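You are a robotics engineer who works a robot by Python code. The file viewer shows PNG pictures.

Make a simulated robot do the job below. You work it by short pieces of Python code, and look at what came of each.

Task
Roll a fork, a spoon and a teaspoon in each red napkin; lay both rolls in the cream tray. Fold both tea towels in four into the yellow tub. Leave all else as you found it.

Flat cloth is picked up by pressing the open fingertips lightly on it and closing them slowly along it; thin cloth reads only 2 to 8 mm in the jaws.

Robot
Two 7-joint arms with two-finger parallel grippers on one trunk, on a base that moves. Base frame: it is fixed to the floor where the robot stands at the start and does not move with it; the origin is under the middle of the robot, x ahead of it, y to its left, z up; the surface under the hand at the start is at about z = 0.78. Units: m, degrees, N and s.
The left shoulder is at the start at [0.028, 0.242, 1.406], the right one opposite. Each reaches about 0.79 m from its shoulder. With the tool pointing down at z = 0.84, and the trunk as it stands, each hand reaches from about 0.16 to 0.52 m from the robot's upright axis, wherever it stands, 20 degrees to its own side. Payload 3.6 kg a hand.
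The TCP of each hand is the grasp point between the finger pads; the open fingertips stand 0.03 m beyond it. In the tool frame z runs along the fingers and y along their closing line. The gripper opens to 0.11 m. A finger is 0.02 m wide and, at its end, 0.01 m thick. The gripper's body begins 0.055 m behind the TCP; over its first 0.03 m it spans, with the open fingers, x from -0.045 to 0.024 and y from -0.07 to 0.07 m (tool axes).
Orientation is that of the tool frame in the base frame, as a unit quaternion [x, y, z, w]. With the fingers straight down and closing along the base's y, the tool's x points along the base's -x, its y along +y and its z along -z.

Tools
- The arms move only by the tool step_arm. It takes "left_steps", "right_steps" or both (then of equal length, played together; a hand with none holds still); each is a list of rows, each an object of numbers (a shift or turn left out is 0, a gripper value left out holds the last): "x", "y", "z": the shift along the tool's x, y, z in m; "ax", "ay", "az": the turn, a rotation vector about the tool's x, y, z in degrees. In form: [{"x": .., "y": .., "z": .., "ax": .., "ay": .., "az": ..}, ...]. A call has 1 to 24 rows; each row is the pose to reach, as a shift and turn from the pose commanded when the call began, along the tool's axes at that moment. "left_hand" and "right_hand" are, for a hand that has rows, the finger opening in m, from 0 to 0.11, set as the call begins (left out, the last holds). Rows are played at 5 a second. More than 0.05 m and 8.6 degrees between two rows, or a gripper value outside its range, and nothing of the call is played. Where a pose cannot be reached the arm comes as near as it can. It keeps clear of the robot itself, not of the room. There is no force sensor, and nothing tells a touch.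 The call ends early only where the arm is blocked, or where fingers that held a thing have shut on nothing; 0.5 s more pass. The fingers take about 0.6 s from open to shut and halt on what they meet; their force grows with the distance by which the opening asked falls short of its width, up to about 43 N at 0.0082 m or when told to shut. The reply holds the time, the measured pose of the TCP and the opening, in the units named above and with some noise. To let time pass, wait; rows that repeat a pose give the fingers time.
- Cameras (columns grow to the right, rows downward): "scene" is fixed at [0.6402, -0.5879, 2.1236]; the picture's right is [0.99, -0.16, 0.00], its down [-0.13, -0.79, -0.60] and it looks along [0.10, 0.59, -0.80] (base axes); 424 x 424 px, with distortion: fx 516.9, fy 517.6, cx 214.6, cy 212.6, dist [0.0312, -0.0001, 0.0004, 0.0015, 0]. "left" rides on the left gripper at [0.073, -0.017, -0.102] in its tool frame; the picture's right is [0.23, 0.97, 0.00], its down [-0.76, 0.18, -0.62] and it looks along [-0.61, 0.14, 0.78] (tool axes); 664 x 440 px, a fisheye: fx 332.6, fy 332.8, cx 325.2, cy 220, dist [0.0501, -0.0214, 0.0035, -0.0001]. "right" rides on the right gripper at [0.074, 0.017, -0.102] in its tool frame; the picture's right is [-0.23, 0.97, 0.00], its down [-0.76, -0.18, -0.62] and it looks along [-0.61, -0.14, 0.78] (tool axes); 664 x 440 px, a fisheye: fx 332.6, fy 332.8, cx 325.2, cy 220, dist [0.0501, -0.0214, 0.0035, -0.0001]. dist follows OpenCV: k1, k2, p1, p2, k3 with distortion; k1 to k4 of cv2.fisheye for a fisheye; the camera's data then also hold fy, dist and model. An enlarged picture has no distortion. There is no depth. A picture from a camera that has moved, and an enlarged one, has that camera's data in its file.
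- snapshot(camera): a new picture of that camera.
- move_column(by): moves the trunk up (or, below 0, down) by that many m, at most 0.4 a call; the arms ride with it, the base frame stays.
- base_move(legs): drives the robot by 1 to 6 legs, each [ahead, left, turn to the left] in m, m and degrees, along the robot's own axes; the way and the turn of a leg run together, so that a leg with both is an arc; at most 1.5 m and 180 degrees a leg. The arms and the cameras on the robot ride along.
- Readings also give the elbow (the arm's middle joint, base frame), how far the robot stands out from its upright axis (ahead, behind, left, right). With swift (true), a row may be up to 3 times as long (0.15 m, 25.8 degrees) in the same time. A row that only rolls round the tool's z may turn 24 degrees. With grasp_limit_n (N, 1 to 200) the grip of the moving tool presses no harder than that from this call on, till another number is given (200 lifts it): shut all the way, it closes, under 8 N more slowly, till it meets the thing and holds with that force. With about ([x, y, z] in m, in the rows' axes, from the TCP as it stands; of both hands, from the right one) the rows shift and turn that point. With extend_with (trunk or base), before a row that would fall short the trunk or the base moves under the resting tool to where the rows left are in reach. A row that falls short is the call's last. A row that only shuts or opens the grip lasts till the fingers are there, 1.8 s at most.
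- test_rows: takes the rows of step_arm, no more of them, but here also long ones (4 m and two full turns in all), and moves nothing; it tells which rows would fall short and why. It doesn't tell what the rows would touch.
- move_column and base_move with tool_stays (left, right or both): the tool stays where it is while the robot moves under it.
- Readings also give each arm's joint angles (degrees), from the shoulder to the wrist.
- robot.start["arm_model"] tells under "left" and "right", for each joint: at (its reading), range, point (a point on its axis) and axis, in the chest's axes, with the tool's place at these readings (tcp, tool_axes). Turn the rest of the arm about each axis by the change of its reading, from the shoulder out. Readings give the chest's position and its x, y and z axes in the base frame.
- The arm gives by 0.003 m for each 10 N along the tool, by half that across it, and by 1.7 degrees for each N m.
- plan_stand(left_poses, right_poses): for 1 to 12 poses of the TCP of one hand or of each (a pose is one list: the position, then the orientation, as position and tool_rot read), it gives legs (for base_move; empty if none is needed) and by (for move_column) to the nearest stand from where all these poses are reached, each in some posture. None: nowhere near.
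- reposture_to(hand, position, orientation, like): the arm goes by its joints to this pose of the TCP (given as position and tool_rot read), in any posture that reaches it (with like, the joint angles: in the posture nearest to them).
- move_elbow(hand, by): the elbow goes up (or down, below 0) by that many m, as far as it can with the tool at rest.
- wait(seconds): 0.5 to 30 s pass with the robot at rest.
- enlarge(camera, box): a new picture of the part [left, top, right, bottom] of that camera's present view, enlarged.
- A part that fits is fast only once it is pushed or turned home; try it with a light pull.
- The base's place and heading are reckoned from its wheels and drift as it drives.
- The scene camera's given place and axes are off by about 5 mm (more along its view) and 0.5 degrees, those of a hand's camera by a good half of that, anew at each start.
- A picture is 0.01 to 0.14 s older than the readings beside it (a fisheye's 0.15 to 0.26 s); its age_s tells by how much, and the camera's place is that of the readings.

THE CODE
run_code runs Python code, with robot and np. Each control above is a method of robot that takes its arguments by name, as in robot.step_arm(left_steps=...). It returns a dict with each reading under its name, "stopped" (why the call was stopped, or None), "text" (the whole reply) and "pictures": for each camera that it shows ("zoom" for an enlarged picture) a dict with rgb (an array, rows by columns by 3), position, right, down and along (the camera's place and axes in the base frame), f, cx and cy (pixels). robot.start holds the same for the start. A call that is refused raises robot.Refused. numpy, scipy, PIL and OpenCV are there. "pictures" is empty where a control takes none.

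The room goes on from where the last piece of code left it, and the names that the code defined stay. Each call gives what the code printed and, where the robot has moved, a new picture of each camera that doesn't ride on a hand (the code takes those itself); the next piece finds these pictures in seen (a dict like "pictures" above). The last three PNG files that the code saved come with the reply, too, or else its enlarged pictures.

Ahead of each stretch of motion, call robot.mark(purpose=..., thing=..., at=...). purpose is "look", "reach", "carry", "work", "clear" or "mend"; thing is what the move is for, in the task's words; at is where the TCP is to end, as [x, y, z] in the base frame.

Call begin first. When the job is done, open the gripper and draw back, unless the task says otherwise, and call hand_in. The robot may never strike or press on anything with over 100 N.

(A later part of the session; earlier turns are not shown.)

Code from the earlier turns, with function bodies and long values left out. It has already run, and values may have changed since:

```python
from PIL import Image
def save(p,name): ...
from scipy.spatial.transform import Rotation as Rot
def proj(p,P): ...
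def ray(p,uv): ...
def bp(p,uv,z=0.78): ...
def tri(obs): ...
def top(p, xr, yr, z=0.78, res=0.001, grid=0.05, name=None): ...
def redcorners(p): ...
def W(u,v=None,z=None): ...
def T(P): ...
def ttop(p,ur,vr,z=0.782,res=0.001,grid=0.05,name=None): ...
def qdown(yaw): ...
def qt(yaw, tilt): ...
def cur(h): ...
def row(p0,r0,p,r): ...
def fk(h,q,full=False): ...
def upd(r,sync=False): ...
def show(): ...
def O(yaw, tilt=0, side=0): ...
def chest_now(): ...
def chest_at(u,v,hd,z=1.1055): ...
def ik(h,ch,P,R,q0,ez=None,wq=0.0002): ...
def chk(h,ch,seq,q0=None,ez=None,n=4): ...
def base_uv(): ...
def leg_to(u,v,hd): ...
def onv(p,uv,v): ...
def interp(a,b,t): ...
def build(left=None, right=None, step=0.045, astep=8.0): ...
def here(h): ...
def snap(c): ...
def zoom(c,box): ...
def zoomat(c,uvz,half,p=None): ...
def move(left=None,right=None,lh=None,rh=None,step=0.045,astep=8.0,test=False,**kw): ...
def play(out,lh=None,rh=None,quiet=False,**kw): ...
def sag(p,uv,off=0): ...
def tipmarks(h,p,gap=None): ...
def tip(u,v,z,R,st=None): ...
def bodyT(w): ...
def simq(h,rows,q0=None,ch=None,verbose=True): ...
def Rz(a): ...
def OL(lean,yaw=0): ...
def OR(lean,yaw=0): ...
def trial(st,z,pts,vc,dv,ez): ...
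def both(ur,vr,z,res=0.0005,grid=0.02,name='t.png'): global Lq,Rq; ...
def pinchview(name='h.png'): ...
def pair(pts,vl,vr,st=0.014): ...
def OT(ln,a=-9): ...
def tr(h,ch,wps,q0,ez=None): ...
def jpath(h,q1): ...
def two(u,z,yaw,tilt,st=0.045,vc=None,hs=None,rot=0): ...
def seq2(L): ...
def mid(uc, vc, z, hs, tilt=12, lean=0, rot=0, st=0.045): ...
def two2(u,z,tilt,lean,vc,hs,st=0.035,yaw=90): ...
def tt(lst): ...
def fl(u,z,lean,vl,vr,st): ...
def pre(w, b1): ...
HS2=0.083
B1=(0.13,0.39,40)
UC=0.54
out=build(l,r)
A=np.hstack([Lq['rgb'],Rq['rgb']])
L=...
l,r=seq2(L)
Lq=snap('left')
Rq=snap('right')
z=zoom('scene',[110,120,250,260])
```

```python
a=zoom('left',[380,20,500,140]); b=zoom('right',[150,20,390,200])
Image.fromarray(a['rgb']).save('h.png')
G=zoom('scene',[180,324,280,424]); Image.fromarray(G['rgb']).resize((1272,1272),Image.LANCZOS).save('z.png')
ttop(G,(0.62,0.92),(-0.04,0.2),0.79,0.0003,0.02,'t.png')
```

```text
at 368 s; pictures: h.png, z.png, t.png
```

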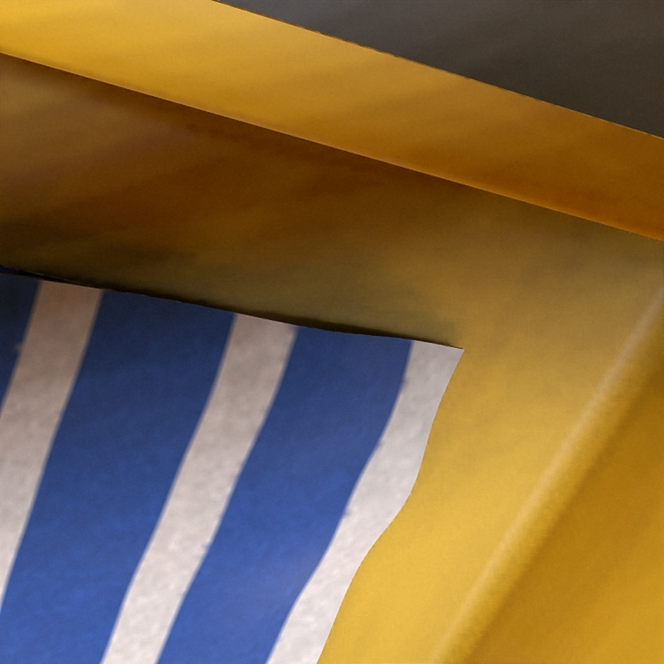

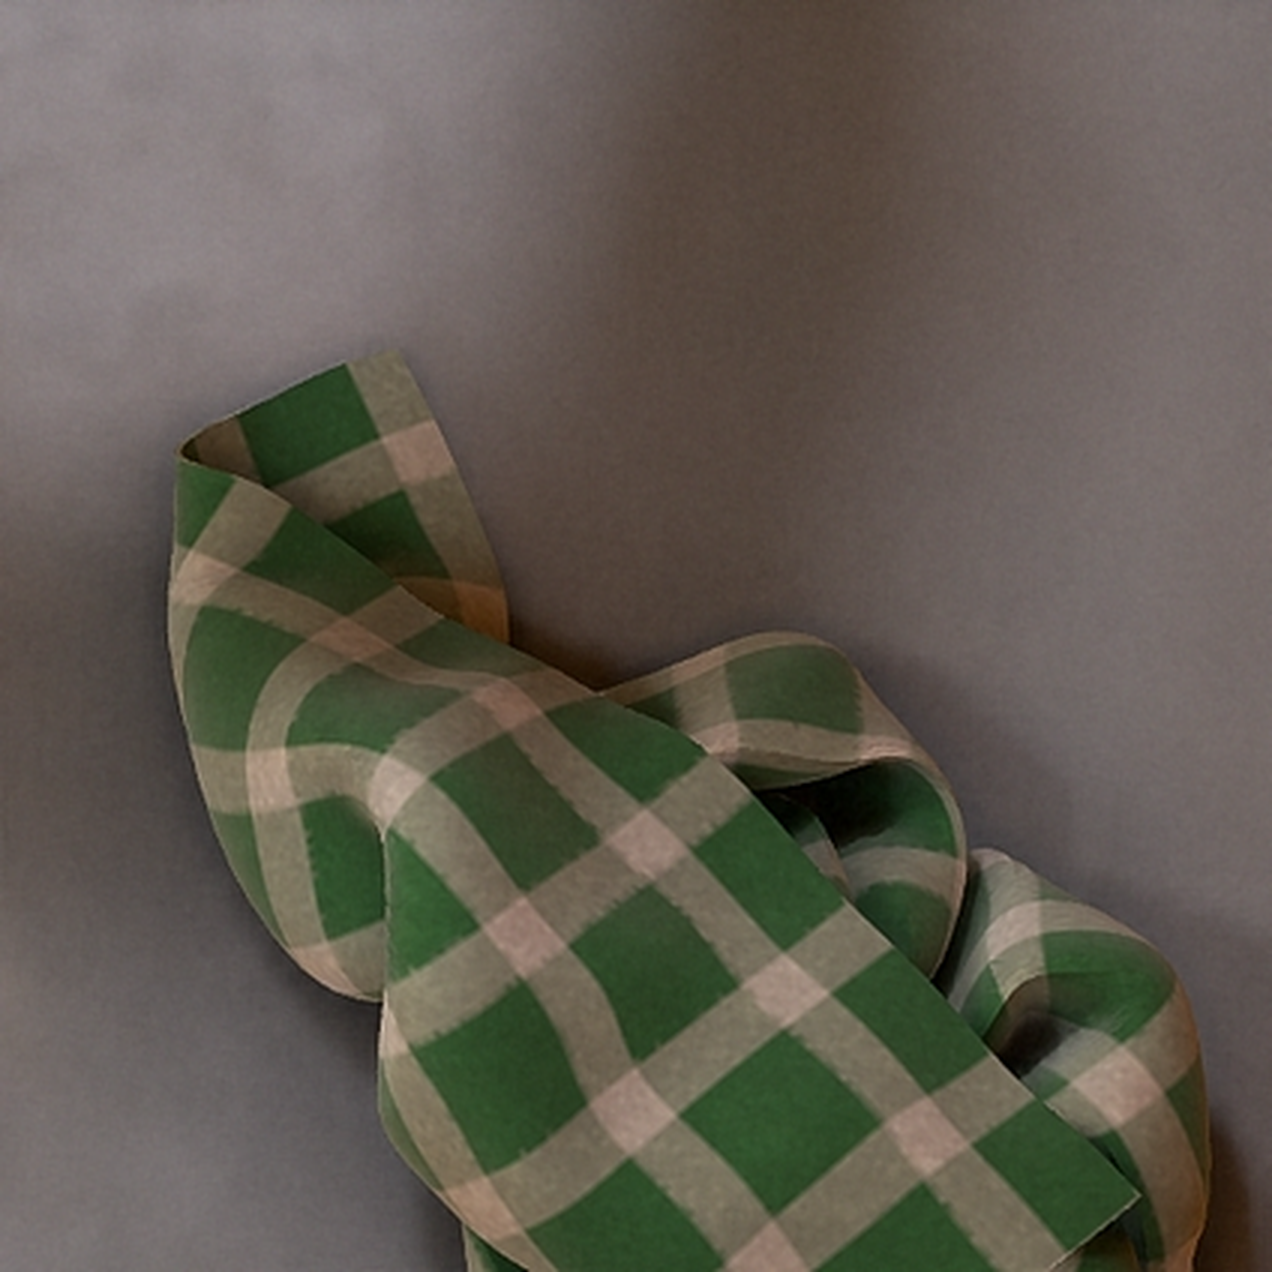

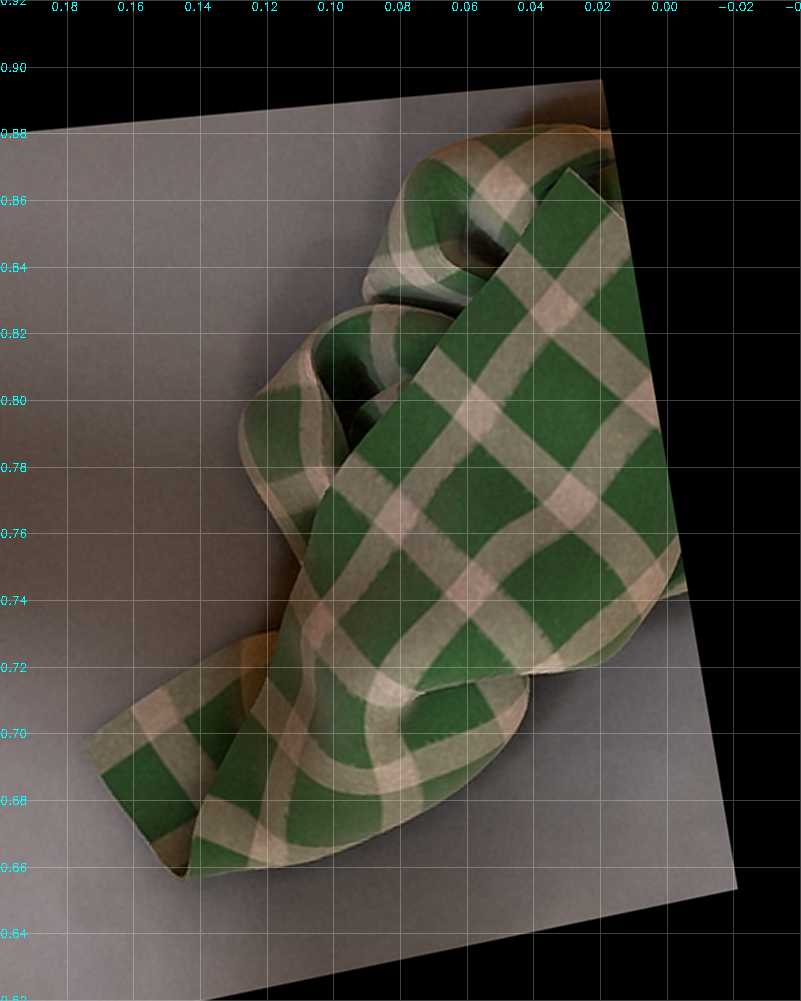

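```python
robot.mark(purpose='reach',thing='green checked tea towel',at=W(0.70,0.16,0.82).tolist())
leg=leg_to(0.19,0.255,-4); print(leg)
r=upd(robot.base_move(legs=[leg]),True); print(r['stopped']); show()
Lq=snap('left');Rq=snap('right');Image.fromarray(np.hstack([Lq['rgb'],Rq['rgb']])).save('h.png')
```

```text
[0.013745560393767137, -0.1483796033369685, -41.1]
None
t 370.4 stopped None base uv [0.186 0.246] hd -4.1 chest [0.247 0.242 1.181]
left uvz [0.5512 0.1754 0.9502] err [0. 0. 0.] 0.0 gap 0.0224 elb [0.581 0.444 1.088] q [81.5, 2.1, -82.7, 108.2, 119.3, -136.3, 115.5]
right uvz [0.679  0.0633 0.9502] err [0. 0. 0.] 0.0 gap 0.0223 elb [ 0.488 -0.184  1.094] q [78.0, 37.3, -69.5, 101.5, 115.0, -112.4, -45.9]
at 370 s; pictures: scene, h.png
```

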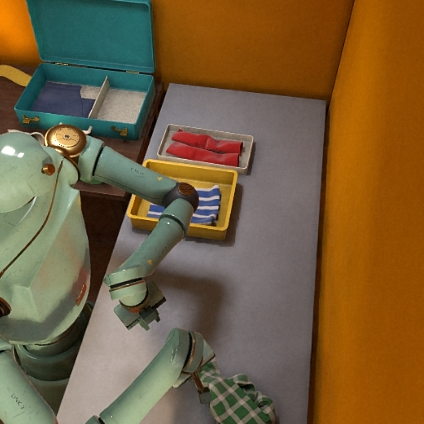

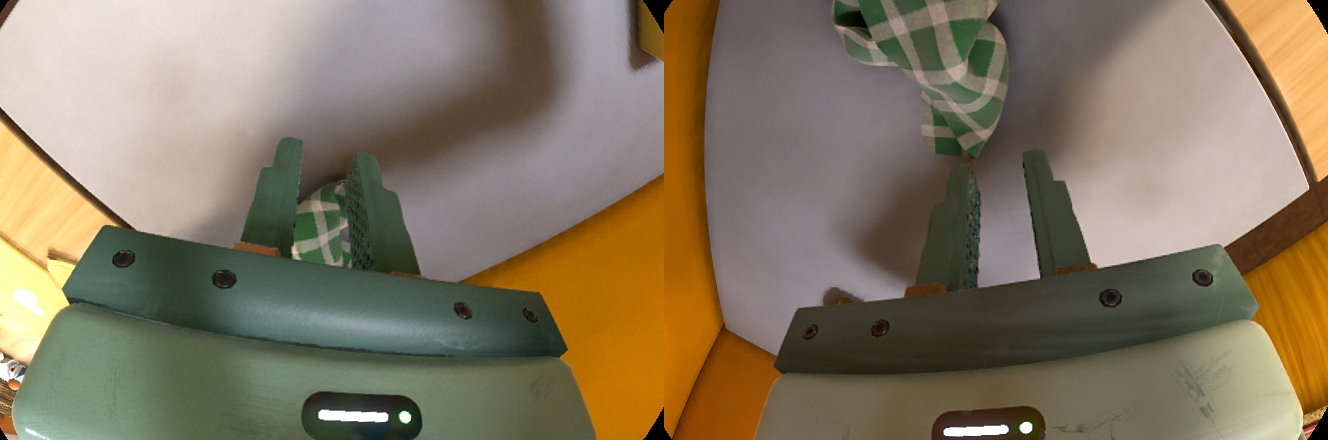

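```python
def Fw(a): return Rot.from_rotvec(W(0,1,0)*np.radians(-a))   # fingers lean toward +u
print(T((Fw(20)*O(0)).apply([0,0,1])))
l=[tip(0.675,0.185,0.87,O(-56,10),0.04)]; r=[tip(0.825,0.03,0.90,Fw(15)*O(125,0),0.04)]
out=build(l,r)
for h in out: simq(h,out[h])
move(l,r,lh=0.032,rh=0.04)
L1=snap('left');R1=snap('right');Image.fromarray(np.hstack([L1['rgb'],R1['rgb']])).save('h.png')
R1z=zoom('right',[170,0,450,280]); L1z=zoom('left',[190,60,470,340]); Image.fromarray(np.hstack([L1z['rgb'],R1z['rgb']])).save('z.png')
```

```text
[ 3.42020143e-01 -8.43074635e-18 -9.39692621e-01]
left pred q [  63.    7.  -62.   90.   93. -124.   59.] elbow [0.547 0.474 1.008] lowest [0.547 0.474 1.008] err 0.000
right pred q [  80.   24.  -68.   71.   91. -102.  -56.] elbow [ 0.524 -0.124  1.091] lowest [ 0.514 -0.144  1.089] err 0.000
t 371.7 stopped None base uv [0.186 0.246] hd -4.1 chest [0.248 0.242 1.18 ]
left uvz [0.6714 0.1905 0.8991] err [-0.7  1.2 -0.4] 0.2 gap 0.0325 elb [0.539 0.468 0.996] q [60.6, 5.3, -58.1, 90.8, 92.4, -128.2, 59.4]
right uvz [0.8171 0.0297 0.9294] err [-0.1 -0.3  0.4] 0.4 gap 0.0401 elb [ 0.524 -0.124  1.089] q [79.2, 24.3, -67.1, 70.7, 91.6, -102.9, -55.8]
at 372 s; pictures: scene, h.png, z.png
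```

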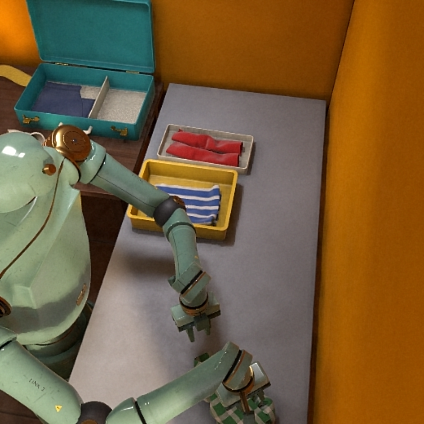

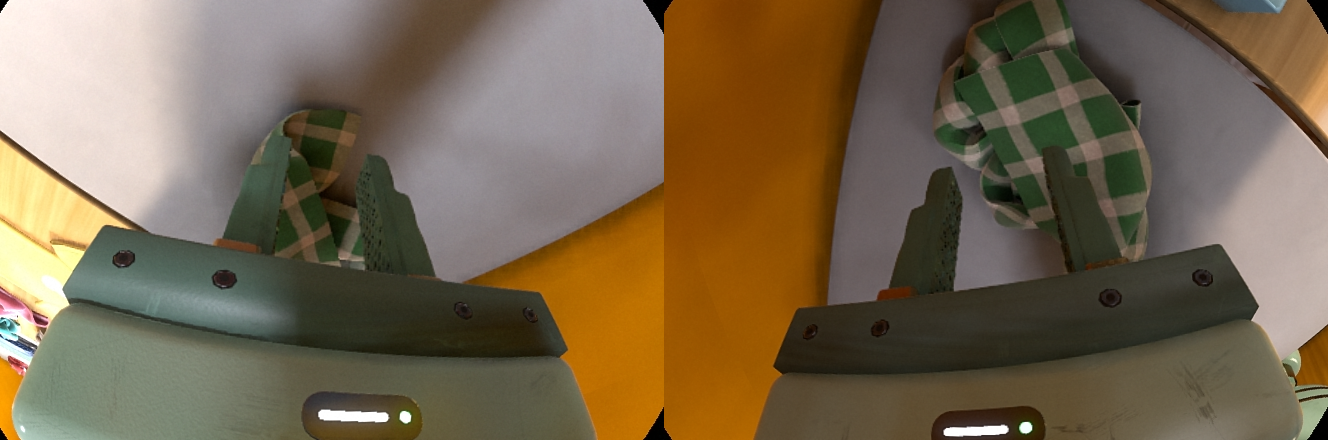

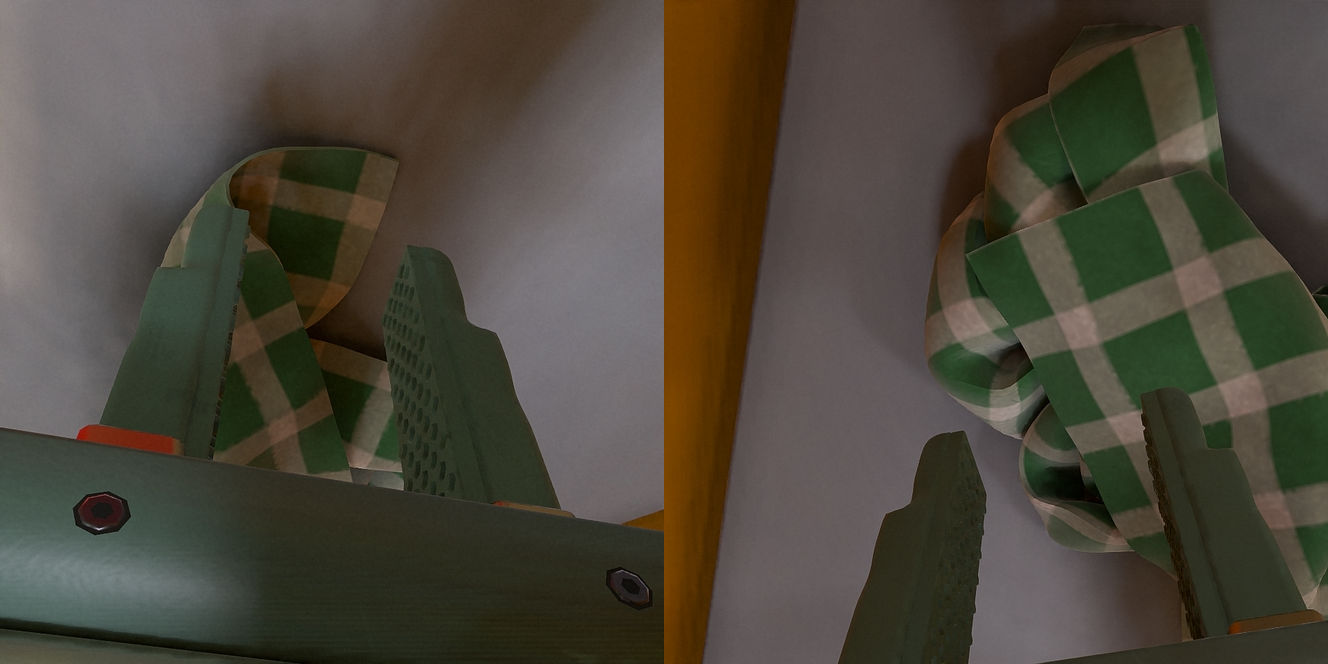

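```python
print('G1 left',T(bp(L1z,(398,160),0.782)).round(4),'scene',T(bp(G,(400/3,350/3),0.782)).round(4),tt([(L1z,(398,160)),(G,(400/3,350/3))]))
print('cross1',tt([(L1z,(365,213)),(G,(417/3,453/3))]), T(bp(L1z,(365,213),0.782)).round(4))
print('white2 edge',tt([(L1z,(287,150)),(G,(238/3,416/3))]),T(bp(L1z,(287,150),0.782)).round(4))
print('G2',tt([(R1z,(968-664,254)),(G,(1140/3,1196/3))]),tri([(R1z,(968-664,254)),(G,(1140/3,1196/3))])[1])
for nm,a_,b_ in [('x11',(1081-664,327),(925/3,1136/3)),('x21',(1127-664,415),(790/3,988/3)),('x12',(1198-664,281),(767/3,1255/3))]:
    print(nm,tt([(R1z,a_),(G,b_)]))
Z=zoom('right',[230,30,370,170]); Zl=zoom('left',[260,90,380,210])
g=lambda im:(255*np.clip(im/255*1.6,0,1)**0.8).astype(np.uint8)
Image.fromarray(np.hstack([g(Zl['rgb']),g(Z['rgb'])])).save('z.png')
print(T(R1z['position']),T(L1z['position']))
```

```text
G1 left [0.7053 0.1856 0.782 ] scene [0.6982 0.1776 0.782 ] [0.702  0.182  0.7795]
cross1 [0.7099 0.1605 0.7796] [0.7137 0.1645 0.782 ]
white2 edge [0.6724 0.1597 0.7847] [0.6788 0.161  0.782 ]
G2 [0.8671 0.0157 0.8416] [0.00126872376715169, 0.0012687237671515823]
x11 [ 0.8242 -0.0017  0.9129]
x21 [0.7988 0.0526 0.8086]
x12 [0.8001 0.0028 0.8018]
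[ 0.81759945 -0.04089767  1.0357    ] [0.60665505 0.25448085 0.9877    ]
at 372 s; pictures: z.png
```

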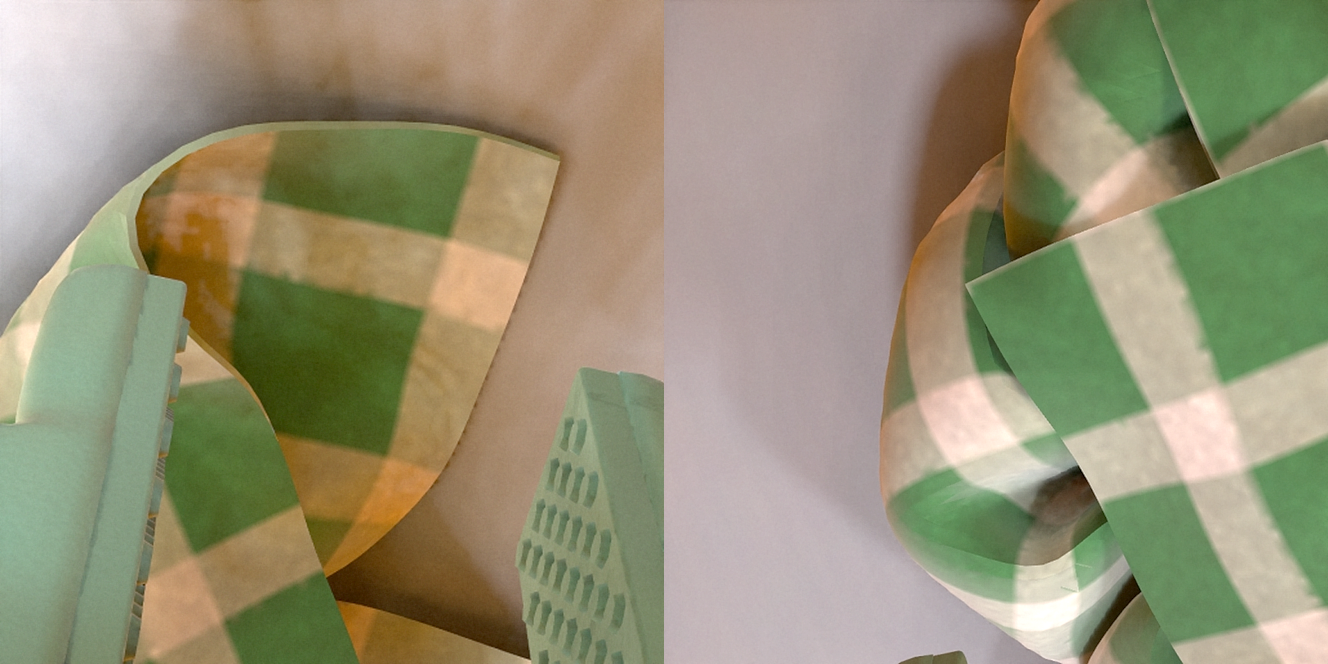

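```python
RG1=O(-51.5,8)
l=[tip(0.697,0.1635,0.812,RG1,0.03)]; r=[tip(0.845,0.018,0.868,O(50,22),0.03)]
out=build(l,r)
for h in out: simq(h,out[h])
move(l,r,lh=0.032,rh=0.04)
L2=snap('left');R2=snap('right')
R2z=zoom('right',[210,20,430,240]); L2z=zoom('left',[220,50,440,270]); Image.fromarray(np.hstack([g(L2z['rgb']),g(R2z['rgb'])])).save('z.png')
```

```text
left pred q [  59.   -1.  -59.   74.   79. -116.   50.] elbow [0.529 0.432 0.989] lowest [0.529 0.436 0.988] err 0.000
right pred q [ 74.  25. -60.  58.  98. -88.  -4.] elbow [ 0.515 -0.128  1.07 ] lowest [ 0.515 -0.128  1.07 ] err 0.000
t 374.3 stopped None base uv [0.186 0.246] hd -4.1 chest [0.248 0.243 1.18 ]
left uvz [0.6941 0.1673 0.8412] err [-0.3  0.5 -0.5] 0.2 gap 0.0325 elb [0.529 0.432 0.989] q [58.7, -1.4, -59.1, 74.3, 79.1, -116.5, 49.6]
right uvz [0.8381 0.0098 0.8958] err [ 0.4  0.4 -0. ] 0.2 gap 0.0401 elb [ 0.514 -0.127  1.068] q [74.0, 24.7, -58.7, 57.5, 97.1, -88.8, -3.4]
at 374 s; pictures: scene, z.png
```

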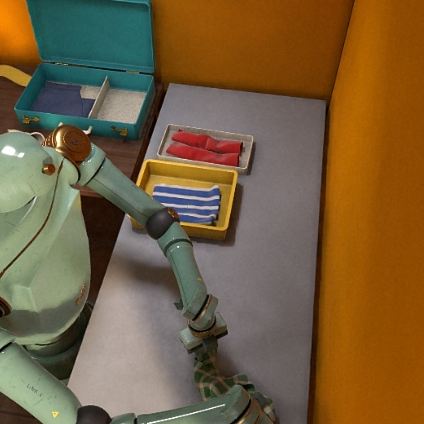

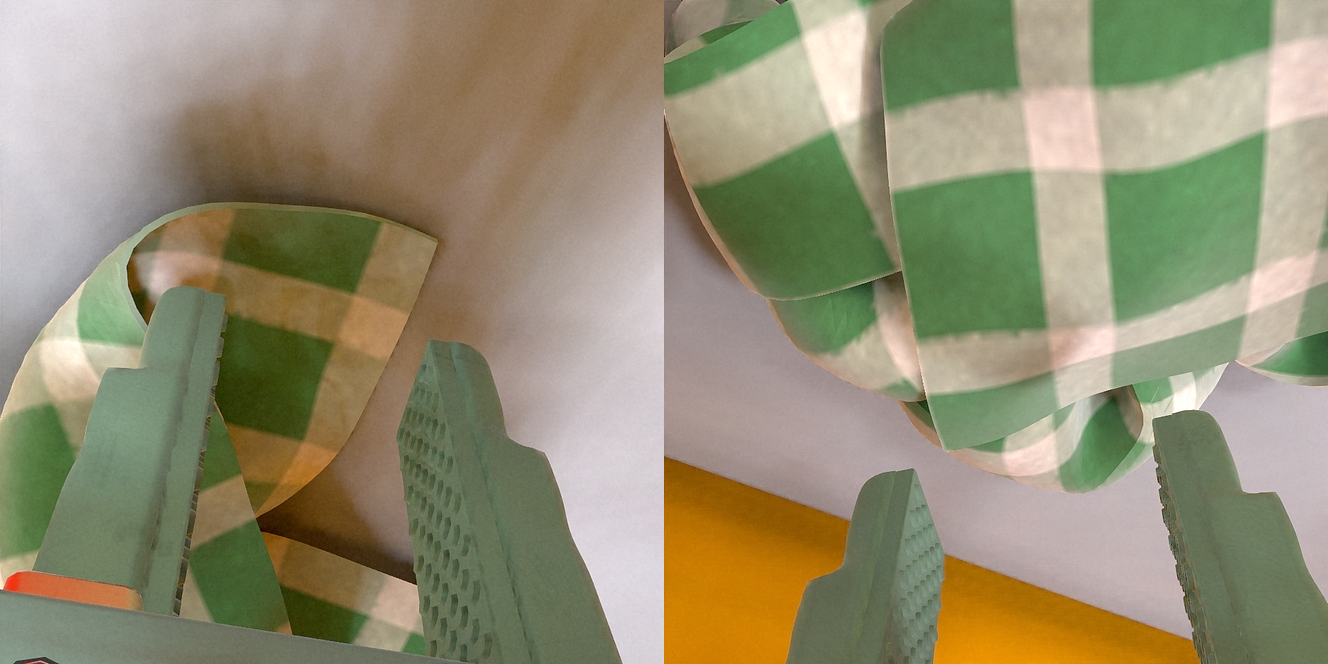

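```python
def t2(nm,*obs):
    X,e=tri(list(obs)); print(nm,T(X).round(4),np.round(e,4)); return T(X)
X0=t2('G2',(R2z,(944-664,449)),(Z,(966-664,285)))
t2('long edge w1a',(R2z,(927-664,395)),(Z,(1073-664,238)))
t2('long edge w1b',(R2z,(918-664,337)),(Z,(1150-664,210)))
t2('short edge a',(R2z,(1057-664,409)),(Z,(1061-664,437)))
t2('short edge b',(R2z,(1116-664,387)),(Z,(1101-664,500)))
t2('x11 a',(R2z,(1053-664,370)),(Z,(1152-664,408)))
t2('x11 b',(R2z,(1114-664,321)),(Z,(1253-664,466)))
t2('x11 c',(R2z,(1047-664,329)),(Z,(1217-664,386)))
t2('x12',(R2z,(1063-664,129)),(R1z,(1198-664,281)))
t2('x21',(R2z,(1285-664,280)),(R1z,(1127-664,415)))
t2('under edge',(R2z,(897-664,272)),(Z,(1219-664,178)))
t2('G1',(L2z,(438,241)),(Zl,(559,158)))
t2('G1 x',(L2z,(354,294)),(Zl,(448,240)))
t2('G1 w2',(L2z,(235,210)),(Zl,(277,132)))
t2('G1 x2',(L2z,(310,438)),(Zl,(390,454)))
print(T(bp(L2z,(438,241),0.782)))
```

```text
G2 [0.8655 0.0175 0.8468] [0.0016 0.0016]
long edge w1a [0.8534 0.0053 0.8483] [0.0018 0.0018]
long edge w1b [ 0.8458 -0.0012  0.844 ] [0.0018 0.0018]
short edge a [0.8459 0.0315 0.8445] [0.0015 0.0015]
short edge b [0.8368 0.0388 0.8423] [0.002 0.002]
x11 a [0.8347 0.0201 0.8499] [0.0016 0.0016]
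x11 b [0.8186 0.0198 0.8529] [0.0013 0.0013]
x11 c [0.8278 0.0132 0.8501] [0.0014 0.0014]
x12 [ 0.8025 -0.0039  0.8435] [0.0015 0.0015]
x21 [0.8006 0.0402 0.8475] [0.0035 0.0035]
under edge [ 0.84   -0.008   0.8377] [0.0011 0.0011]
G1 [0.7095 0.1821 0.7706] [0.0015 0.0015]
G1 x [0.7174 0.1552 0.7537] [0.0016 0.0016]
G1 w2 [0.6621 0.1794 0.8258] [0.0016 0.0016]
G1 x2 [0.7497 0.1146 0.7446] [0.0006 0.0006]
[0.70213504 0.18548066 0.782     ]
at 374 s; pictures: none, as the robot has not moved
```

```python
P=lambda uv,z=0.782:T(bp(L2z,uv,z))
pts={'c':(438,241),'w1':(382,221),'w2':(235,210),'a':(354,294),'b':(340,343),'c2':(310,438),'a2':(222,258),'e1':(409,316),'e2':(389,361),'e3':(341,448)}
Q={k:P(v) for k,v in pts.items()}
for k in Q: print(k,Q[k].round(4))
d=lambda a,b:np.linalg.norm(Q[a]-Q[b]).round(4)
print('white',d('c','w1'),'period',d('c','w2'),d('e1','a2'),'long first',d('c','e1'),d('w1','a'),'white',d('a','b'),'period',d('a','c2'),d('e1','e3'))
# ray spacing on the G2 patch
def rng(p,a_,b_,L):
    da=ray(p,a_)[0]; db=ray(p,b_)[0]
    # both points at the same height
    sa=da/-da[2]; sb=db/-db[2]; h=L/np.linalg.norm(sa-sb); return p['position'][2]-h
print(rng(R1z,(1081-664,327),(1127-664,415),0.0387),rng(R1z,(1081-664,327),(1198-664,281),0.0387),rng(Z,(966-664,285),(1101-664,500),0.0387),rng(R2z,(944-664,449),(1116-664,387),0.0387),rng(R2z,(1083-664,345),(1063-664,129),0.0387))
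print(T(R2z['position']))
```

```text
c [0.7021 0.1855 0.782 ]
w1 [0.6927 0.1797 0.782 ]
w2 [0.6748 0.16   0.782 ]
a [0.7017 0.1666 0.782 ]
b [0.709  0.1576 0.782 ]
c2 [0.725  0.1368 0.782 ]
a2 [0.6804 0.1516 0.782 ]
e1 [0.7122 0.1722 0.782 ]
e2 [0.7186 0.1629 0.782 ]
e3 [0.7315 0.1406 0.782 ]
white 0.0111 period 0.0373 0.0379 long first 0.0166 0.0158 white 0.0116 period 0.0378 0.0371
0.7949286868758988 0.8261568611376261 0.824480982065585 0.8404186013037493 0.8507891439947065
[ 0.7554912  -0.06077341  0.9635    ]
at 374 s; pictures: none, as the robot has not moved
```

```python
RG2=O(53,13)
l=[tip(0.6942,0.1615,0.793,RG1,0.015)]; r=[tip(0.845,0.0215,0.853,RG2,0.015)]
out=build(l,r)
for h in out: simq(h,out[h])
move(l,r,rh=0.046)
L3=snap('left');R3=snap('right')
R3z=zoom('right',[220,40,440,260]); L3z=zoom('left',[220,50,440,270]); Image.fromarray(np.hstack([g(L3z['rgb']),g(R3z['rgb'])])).save('z.png')
```

```text
left pred q [  57.   -2.  -60.   72.   76. -113.   47.] elbow [0.523 0.43  0.982] lowest [0.523 0.43  0.982] err 0.000
right pred q [ 78.  17. -62.  45.  97. -95.  -6.] elbow [ 0.535 -0.088  1.08 ] lowest [ 0.525 -0.109  1.074] err 0.000
t 375.2 stopped None base uv [0.186 0.246] hd -4.1 chest [0.248 0.243 1.18 ]
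left uvz [0.6914 0.165  0.8227] err [-0.2  0.3 -0. ] 0.2 gap 0.0325 elb [0.523 0.431 0.983] q [57.3, -1.8, -60.0, 72.5, 76.1, -113.0, 47.3]
right uvz [0.8414 0.0163 0.8829] err [0.5 0.2 0.7] 0.1 gap 0.0462 elb [ 0.535 -0.087  1.081] q [77.9, 17.1, -62.0, 45.2, 97.0, -95.5, -5.7]
at 375 s; pictures: scene, z.png
```

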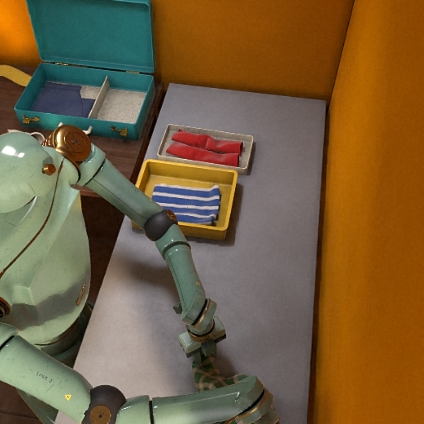

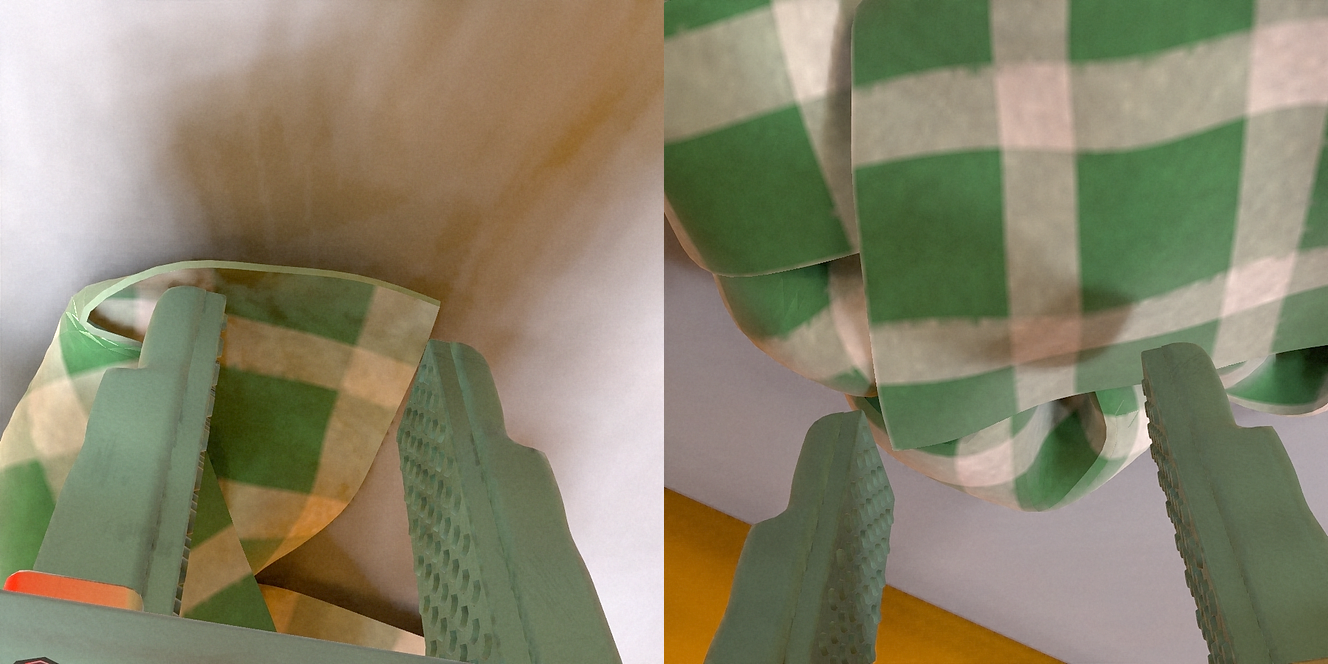

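```python
for nm,uv in dict(c=(441,303),w1=(378,283),a=(363,340),b=(341,386),c2=(305,487),e3=(352,500)).items(): print(nm,T(bp(L3z,uv,0.782)).round(4))
for nm,uv in dict(inner=(225,295),outer=(430,342)).items(): print('L tip',nm,T(bp(L3z,uv,0.792)).round(4))
t2('G2',(R2z,(944-664,449)),(R3z,(895-664,450)))
t2('G2b',(Z,(966-664,285)),(R3z,(895-664,450)))
t2('x11 c',(R2z,(1047-664,329)),(R3z,(1009-664,319)))
t2('x11 c',(Z,(1217-664,386)),(R3z,(1009-664,319)))
t2('short a',(Z,(1061-664,437)),(R3z,(1018-664,412)))
t2('short b',(Z,(1101-664,500)),(R3z,(1076-664,393)))
for z_ in (0.838,0.843,0.848): print(z_,'G2',T(bp(R3z,(895-664,450),z_)).round(4),'sb',T(bp(R3z,(1076-664,393),z_)).round(4),'x11c',T(bp(R3z,(1009-664,319),z_)).round(4))
for nm,uv in dict(outer=(862-664,411),inner=(1143-664,350)).items(): print('R tip',nm,T(bp(R3z,uv,0.8515)).round(4))
Image.fromarray(np.hstack([g(L3['rgb']),g(R3['rgb'])])).save('h.png')
z=zoom('scene',[170,324,270,424]); Image.fromarray(g(z['rgb'])).resize((848,848),Image.LANCZOS).save('z.png')
```

```text
c [0.7   0.182 0.782]
w1 [0.6904 0.1758 0.782 ]
a [0.698 0.167 0.782]
b [0.7037 0.1578 0.782 ]
c2 [0.7199 0.1361 0.782 ]
e3 [0.7287 0.1415 0.782 ]
L tip inner [0.6725 0.1589 0.792 ]
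L tip outer [0.6994 0.1796 0.792 ]
G2 [0.8693 0.022  0.8422] [0.0002 0.0002]
G2b [0.8653 0.0171 0.848 ] [0.0016 0.0016]
x11 c [0.8322 0.0192 0.8426] [0.0005 0.0005]
x11 c [0.8279 0.0122 0.8527] [0.0011 0.0011]
short a [0.846  0.0311 0.8454] [0.0013 0.0013]
short b [0.8372 0.0376 0.8436] [0.0012 0.0012]
0.838 G2 [0.8729 0.0243 0.838 ] sb [0.8397 0.0428 0.838 ] x11c [0.8349 0.0214 0.838 ]
0.843 G2 [0.8688 0.0215 0.843 ] sb [0.837  0.0393 0.843 ] x11c [0.8323 0.0186 0.843 ]
0.848 G2 [0.8648 0.0186 0.848 ] sb [0.8342 0.0357 0.848 ] x11c [0.8298 0.0159 0.848 ]
R tip outer [0.8579 0.0066 0.8515]
R tip inner [0.819  0.0354 0.8515]
at 375 s; pictures: h.png, z.png
```

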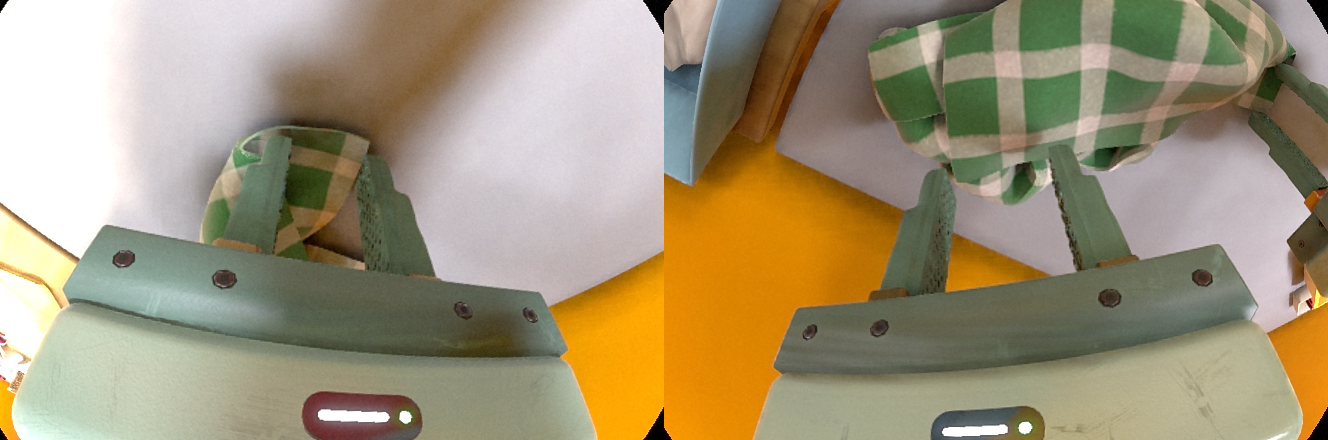

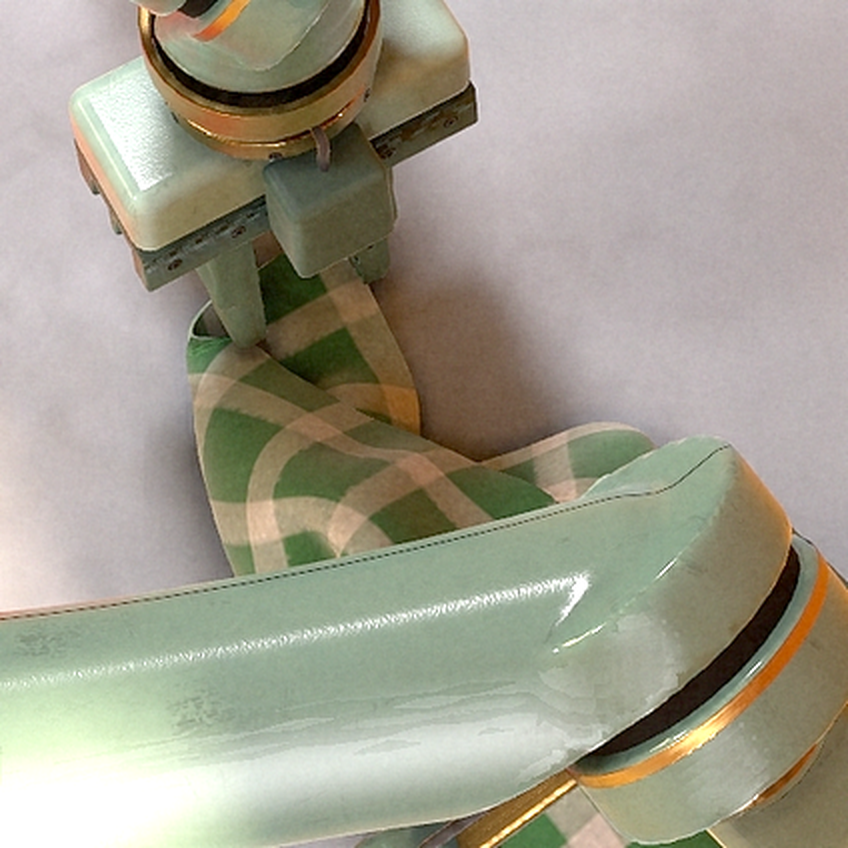

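```python
robot.mark(purpose='mend',thing='green checked tea towel',at=W(0.692,0.16,0.81).tolist())
de=np.array([-0.75,-0.66]); ds=np.array([0.6,-0.8])
c0=np.array([0.6942,0.1615])-0.002*ds
l=[tip(*(c0-0.003*de),0.812,RG1,0.02),tip(*(c0-0.02*de),0.812,RG1,0.02),tip(*(c0-0.02*de),0.7885,RG1,0.012),tip(*(c0+0.001*de),0.7875,RG1,0.008)]
r=[tip(0.8447,0.018,0.853,RG2,0.02),tip(0.8444,0.0148,0.851,RG2,0.02),tip(0.8444,0.0148,0.842,RG2,0.02),tip(0.8444,0.0148,0.835,RG2,0.02)]
move(l,r)
L4=snap('left');R4=snap('right')
R4z=zoom('right',[220,40,440,260]); L4z=zoom('left',[220,50,440,270]); Image.fromarray(np.hstack([g(L4z['rgb']),g(R4z['rgb'])])).save('z.png')
z=zoom('scene',[180,330,240,390]); Image.fromarray(g(z['rgb'])).resize((848,848),Image.LANCZOS).save('s.png')
```

```text
t 376.9 stopped None base uv [0.186 0.246] hd -4.1 chest [0.248 0.242 1.18 ]
left uvz [0.6895 0.1654 0.8169] err [-0.2 -0.3 -0.3] 0.2 gap 0.0325 elb [0.521 0.431 0.98 ] q [56.7, -1.7, -60.2, 72.5, 75.2, -112.2, 46.9]
right uvz [0.8408 0.0097 0.8642] err [ 0.5  0.3 -0. ] 0.2 gap 0.0462 elb [ 0.533 -0.086  1.074] q [76.5, 16.8, -61.8, 43.1, 95.4, -92.8, -8.8]
at 377 s; pictures: scene, z.png, s.png
```

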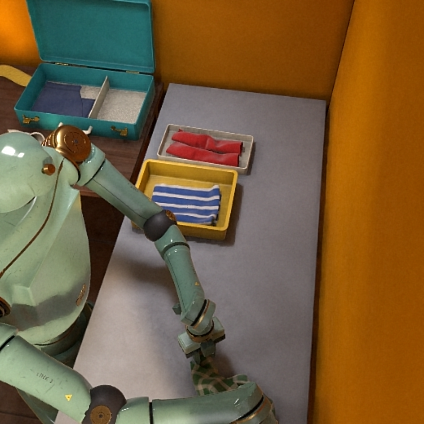

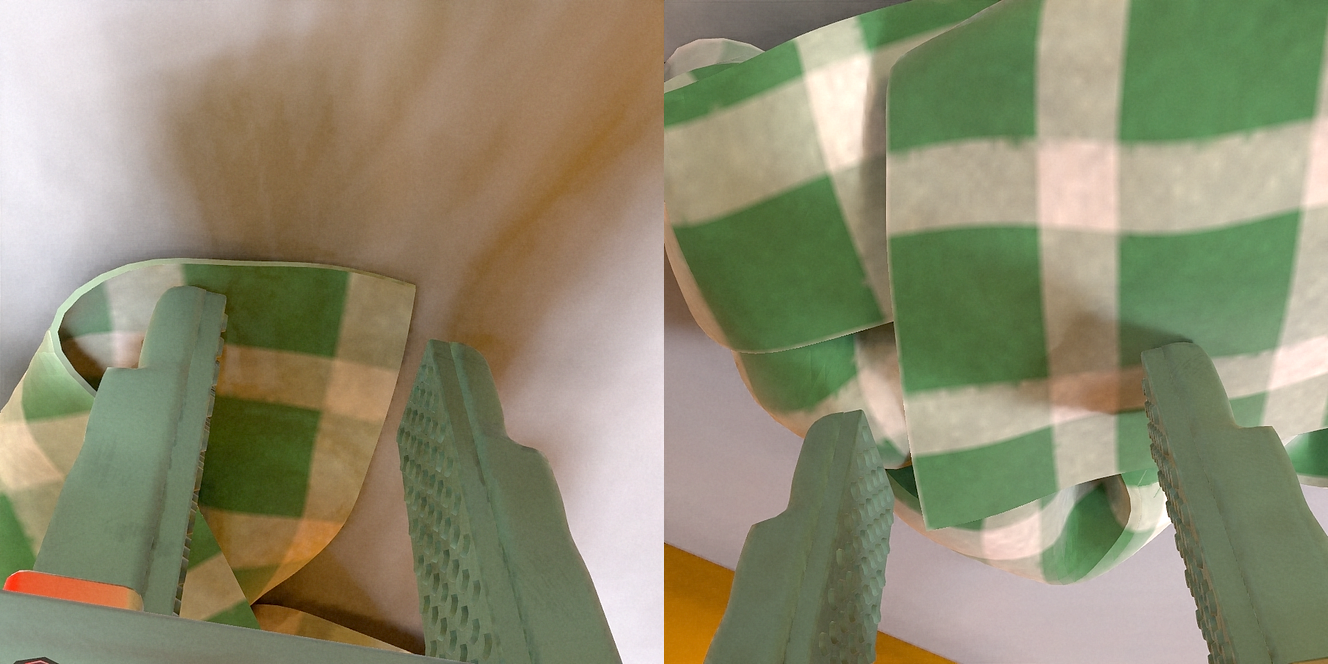

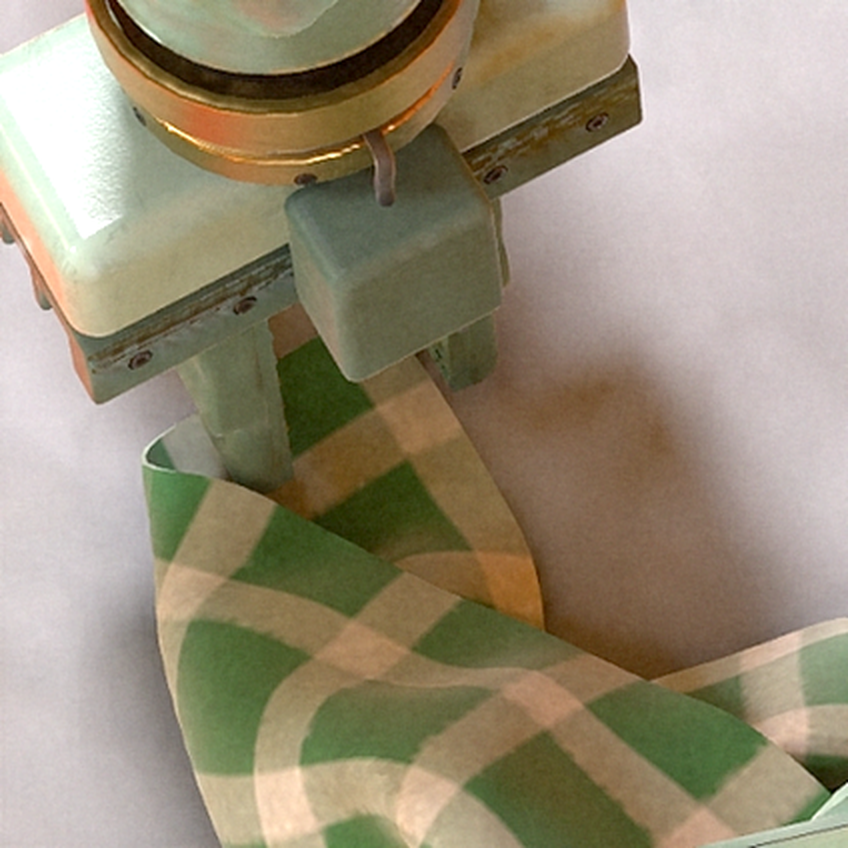

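```python
t2('G2',(R4z,(927-664,528)),(R3z,(895-664,450)))
t2('x11c',(R4z,(1048-664,378)),(R3z,(1009-664,319)))
t2('edge w',(R4z,(903-664,391)),(R3z,(869-664,325)))
t2('under edge',(R4z,(893-664,322)),(R3z,(860-664,254)))
t2('under corner',(R4z,(740-664,352)),(R3z,(716-664,274)))
t2('loop stripe',(R4z,(852-664,336)),(R3z,(828-664,262)))
for z_ in (0.835,0.84): print(z_,'G2',T(bp(R4z,(927-664,528),z_)).round(4),'x11c',T(bp(R4z,(1048-664,378),z_)).round(4))
for nm,uv in dict(outer=(862-664,411),inner=(1143-664,350)).items(): print('R tip',nm,T(bp(R4z,uv,0.833)).round(4))
for nm,uv in dict(c=(415,286),w1=(350,272),e1=(404,367),e2=(390,420)).items(): print(nm,T(bp(L4z,uv,0.782)).round(4))
for nm,uv in dict(inner=(225,295),outer=(430,342)).items(): print('L tip',nm,T(bp(L4z,uv,0.786)).round(4))
a=zoom('right',[260,130,360,230]); Image.fromarray(g(a['rgb'])).save('z.png')
```

```text
G2 [0.8754 0.027  0.8339] [0.0008 0.0008]
x11c [0.854  0.0442 0.7969] [0.0016 0.0016]
edge w [0.8697 0.0162 0.8061] [0.0014 0.0014]
under edge [0.8585 0.0058 0.8031] [0.0011 0.0011]
under corner [ 0.8725 -0.0177  0.8161] [0.0006 0.0006]
loop stripe [0.8624 0.     0.8074] [0.0002 0.0002]
0.835 G2 [0.8735 0.0265 0.835 ] x11c [0.8313 0.0193 0.835 ]
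0.84 G2 [0.8689 0.0229 0.84  ] x11c [0.8286 0.016  0.84  ]
R tip outer [8.574e-01 2.000e-04 8.330e-01]
R tip inner [0.8186 0.029  0.833 ]
c [0.6897 0.1827 0.782 ]
w1 [0.6814 0.176  0.782 ]
e1 [0.7018 0.1723 0.782 ]
e2 [0.71   0.1636 0.782 ]
L tip inner [0.6708 0.1594 0.786 ]
L tip outer [0.6977 0.1801 0.786 ]
at 377 s; pictures: z.png
```

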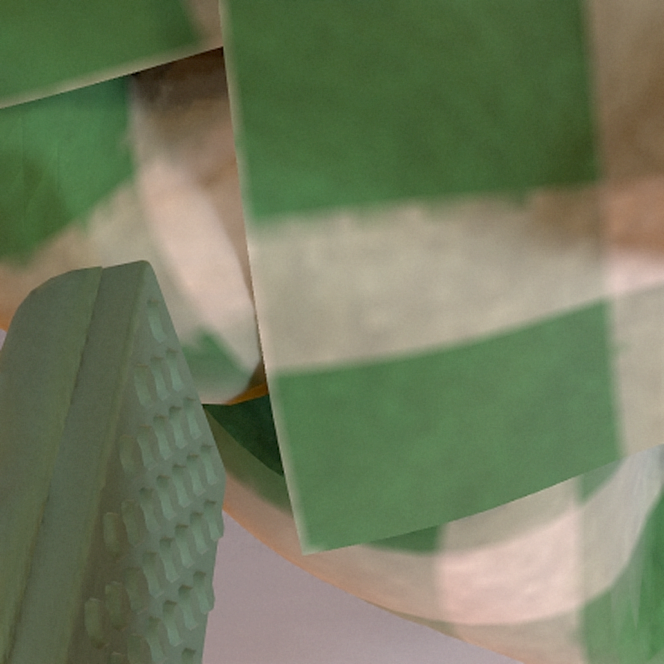

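```python
R5z=zoom('right',[220,40,440,260]); Image.fromarray(np.hstack([g(R4z['rgb']),g(R5z['rgb'])])).save('z.png')
print('R3 row',rng(R3z,(869-664,325),(1081-664,314),0.038),rng(R3z,(855-664,167),(1074-664,152),0.038))
print('R4 row',rng(R4z,(903-664,391),(1118-664,366),0.038),rng(R4z,(890-664,236),(1118-664,231),0.038),rng(R4z,(927-664,528),(1121-664,476),0.038))
print('R2 row',rng(R2z,(918-664,337),(1114-664,321),0.038),rng(R2z,(891-664,193),(1102-664,172),0.038))
print('tips',rng(R4z,(862-664,411),(1143-664,350),0.0462),rng(R3z,(862-664,411),(1143-664,350),0.0462))
z=zoom('scene',[215,364,275,424]); Image.fromarray(g(z['rgb'])).resize((848,848),Image.LANCZOS).save('s.png')
Image.fromarray(np.hstack([g(snap('left')['rgb']),g(snap('right')['rgb'])])).save('h.png')
```

```text
R3 row 0.8350952623917636 0.8178133257234438
R4 row 0.827245786244104 0.8150208527163291 0.8377353601735734
R2 row 0.8338538502176858 0.8202354741567144
tips 0.8380854910901845 0.8566058880286436
at 377 s; pictures: z.png, s.png, h.png
```

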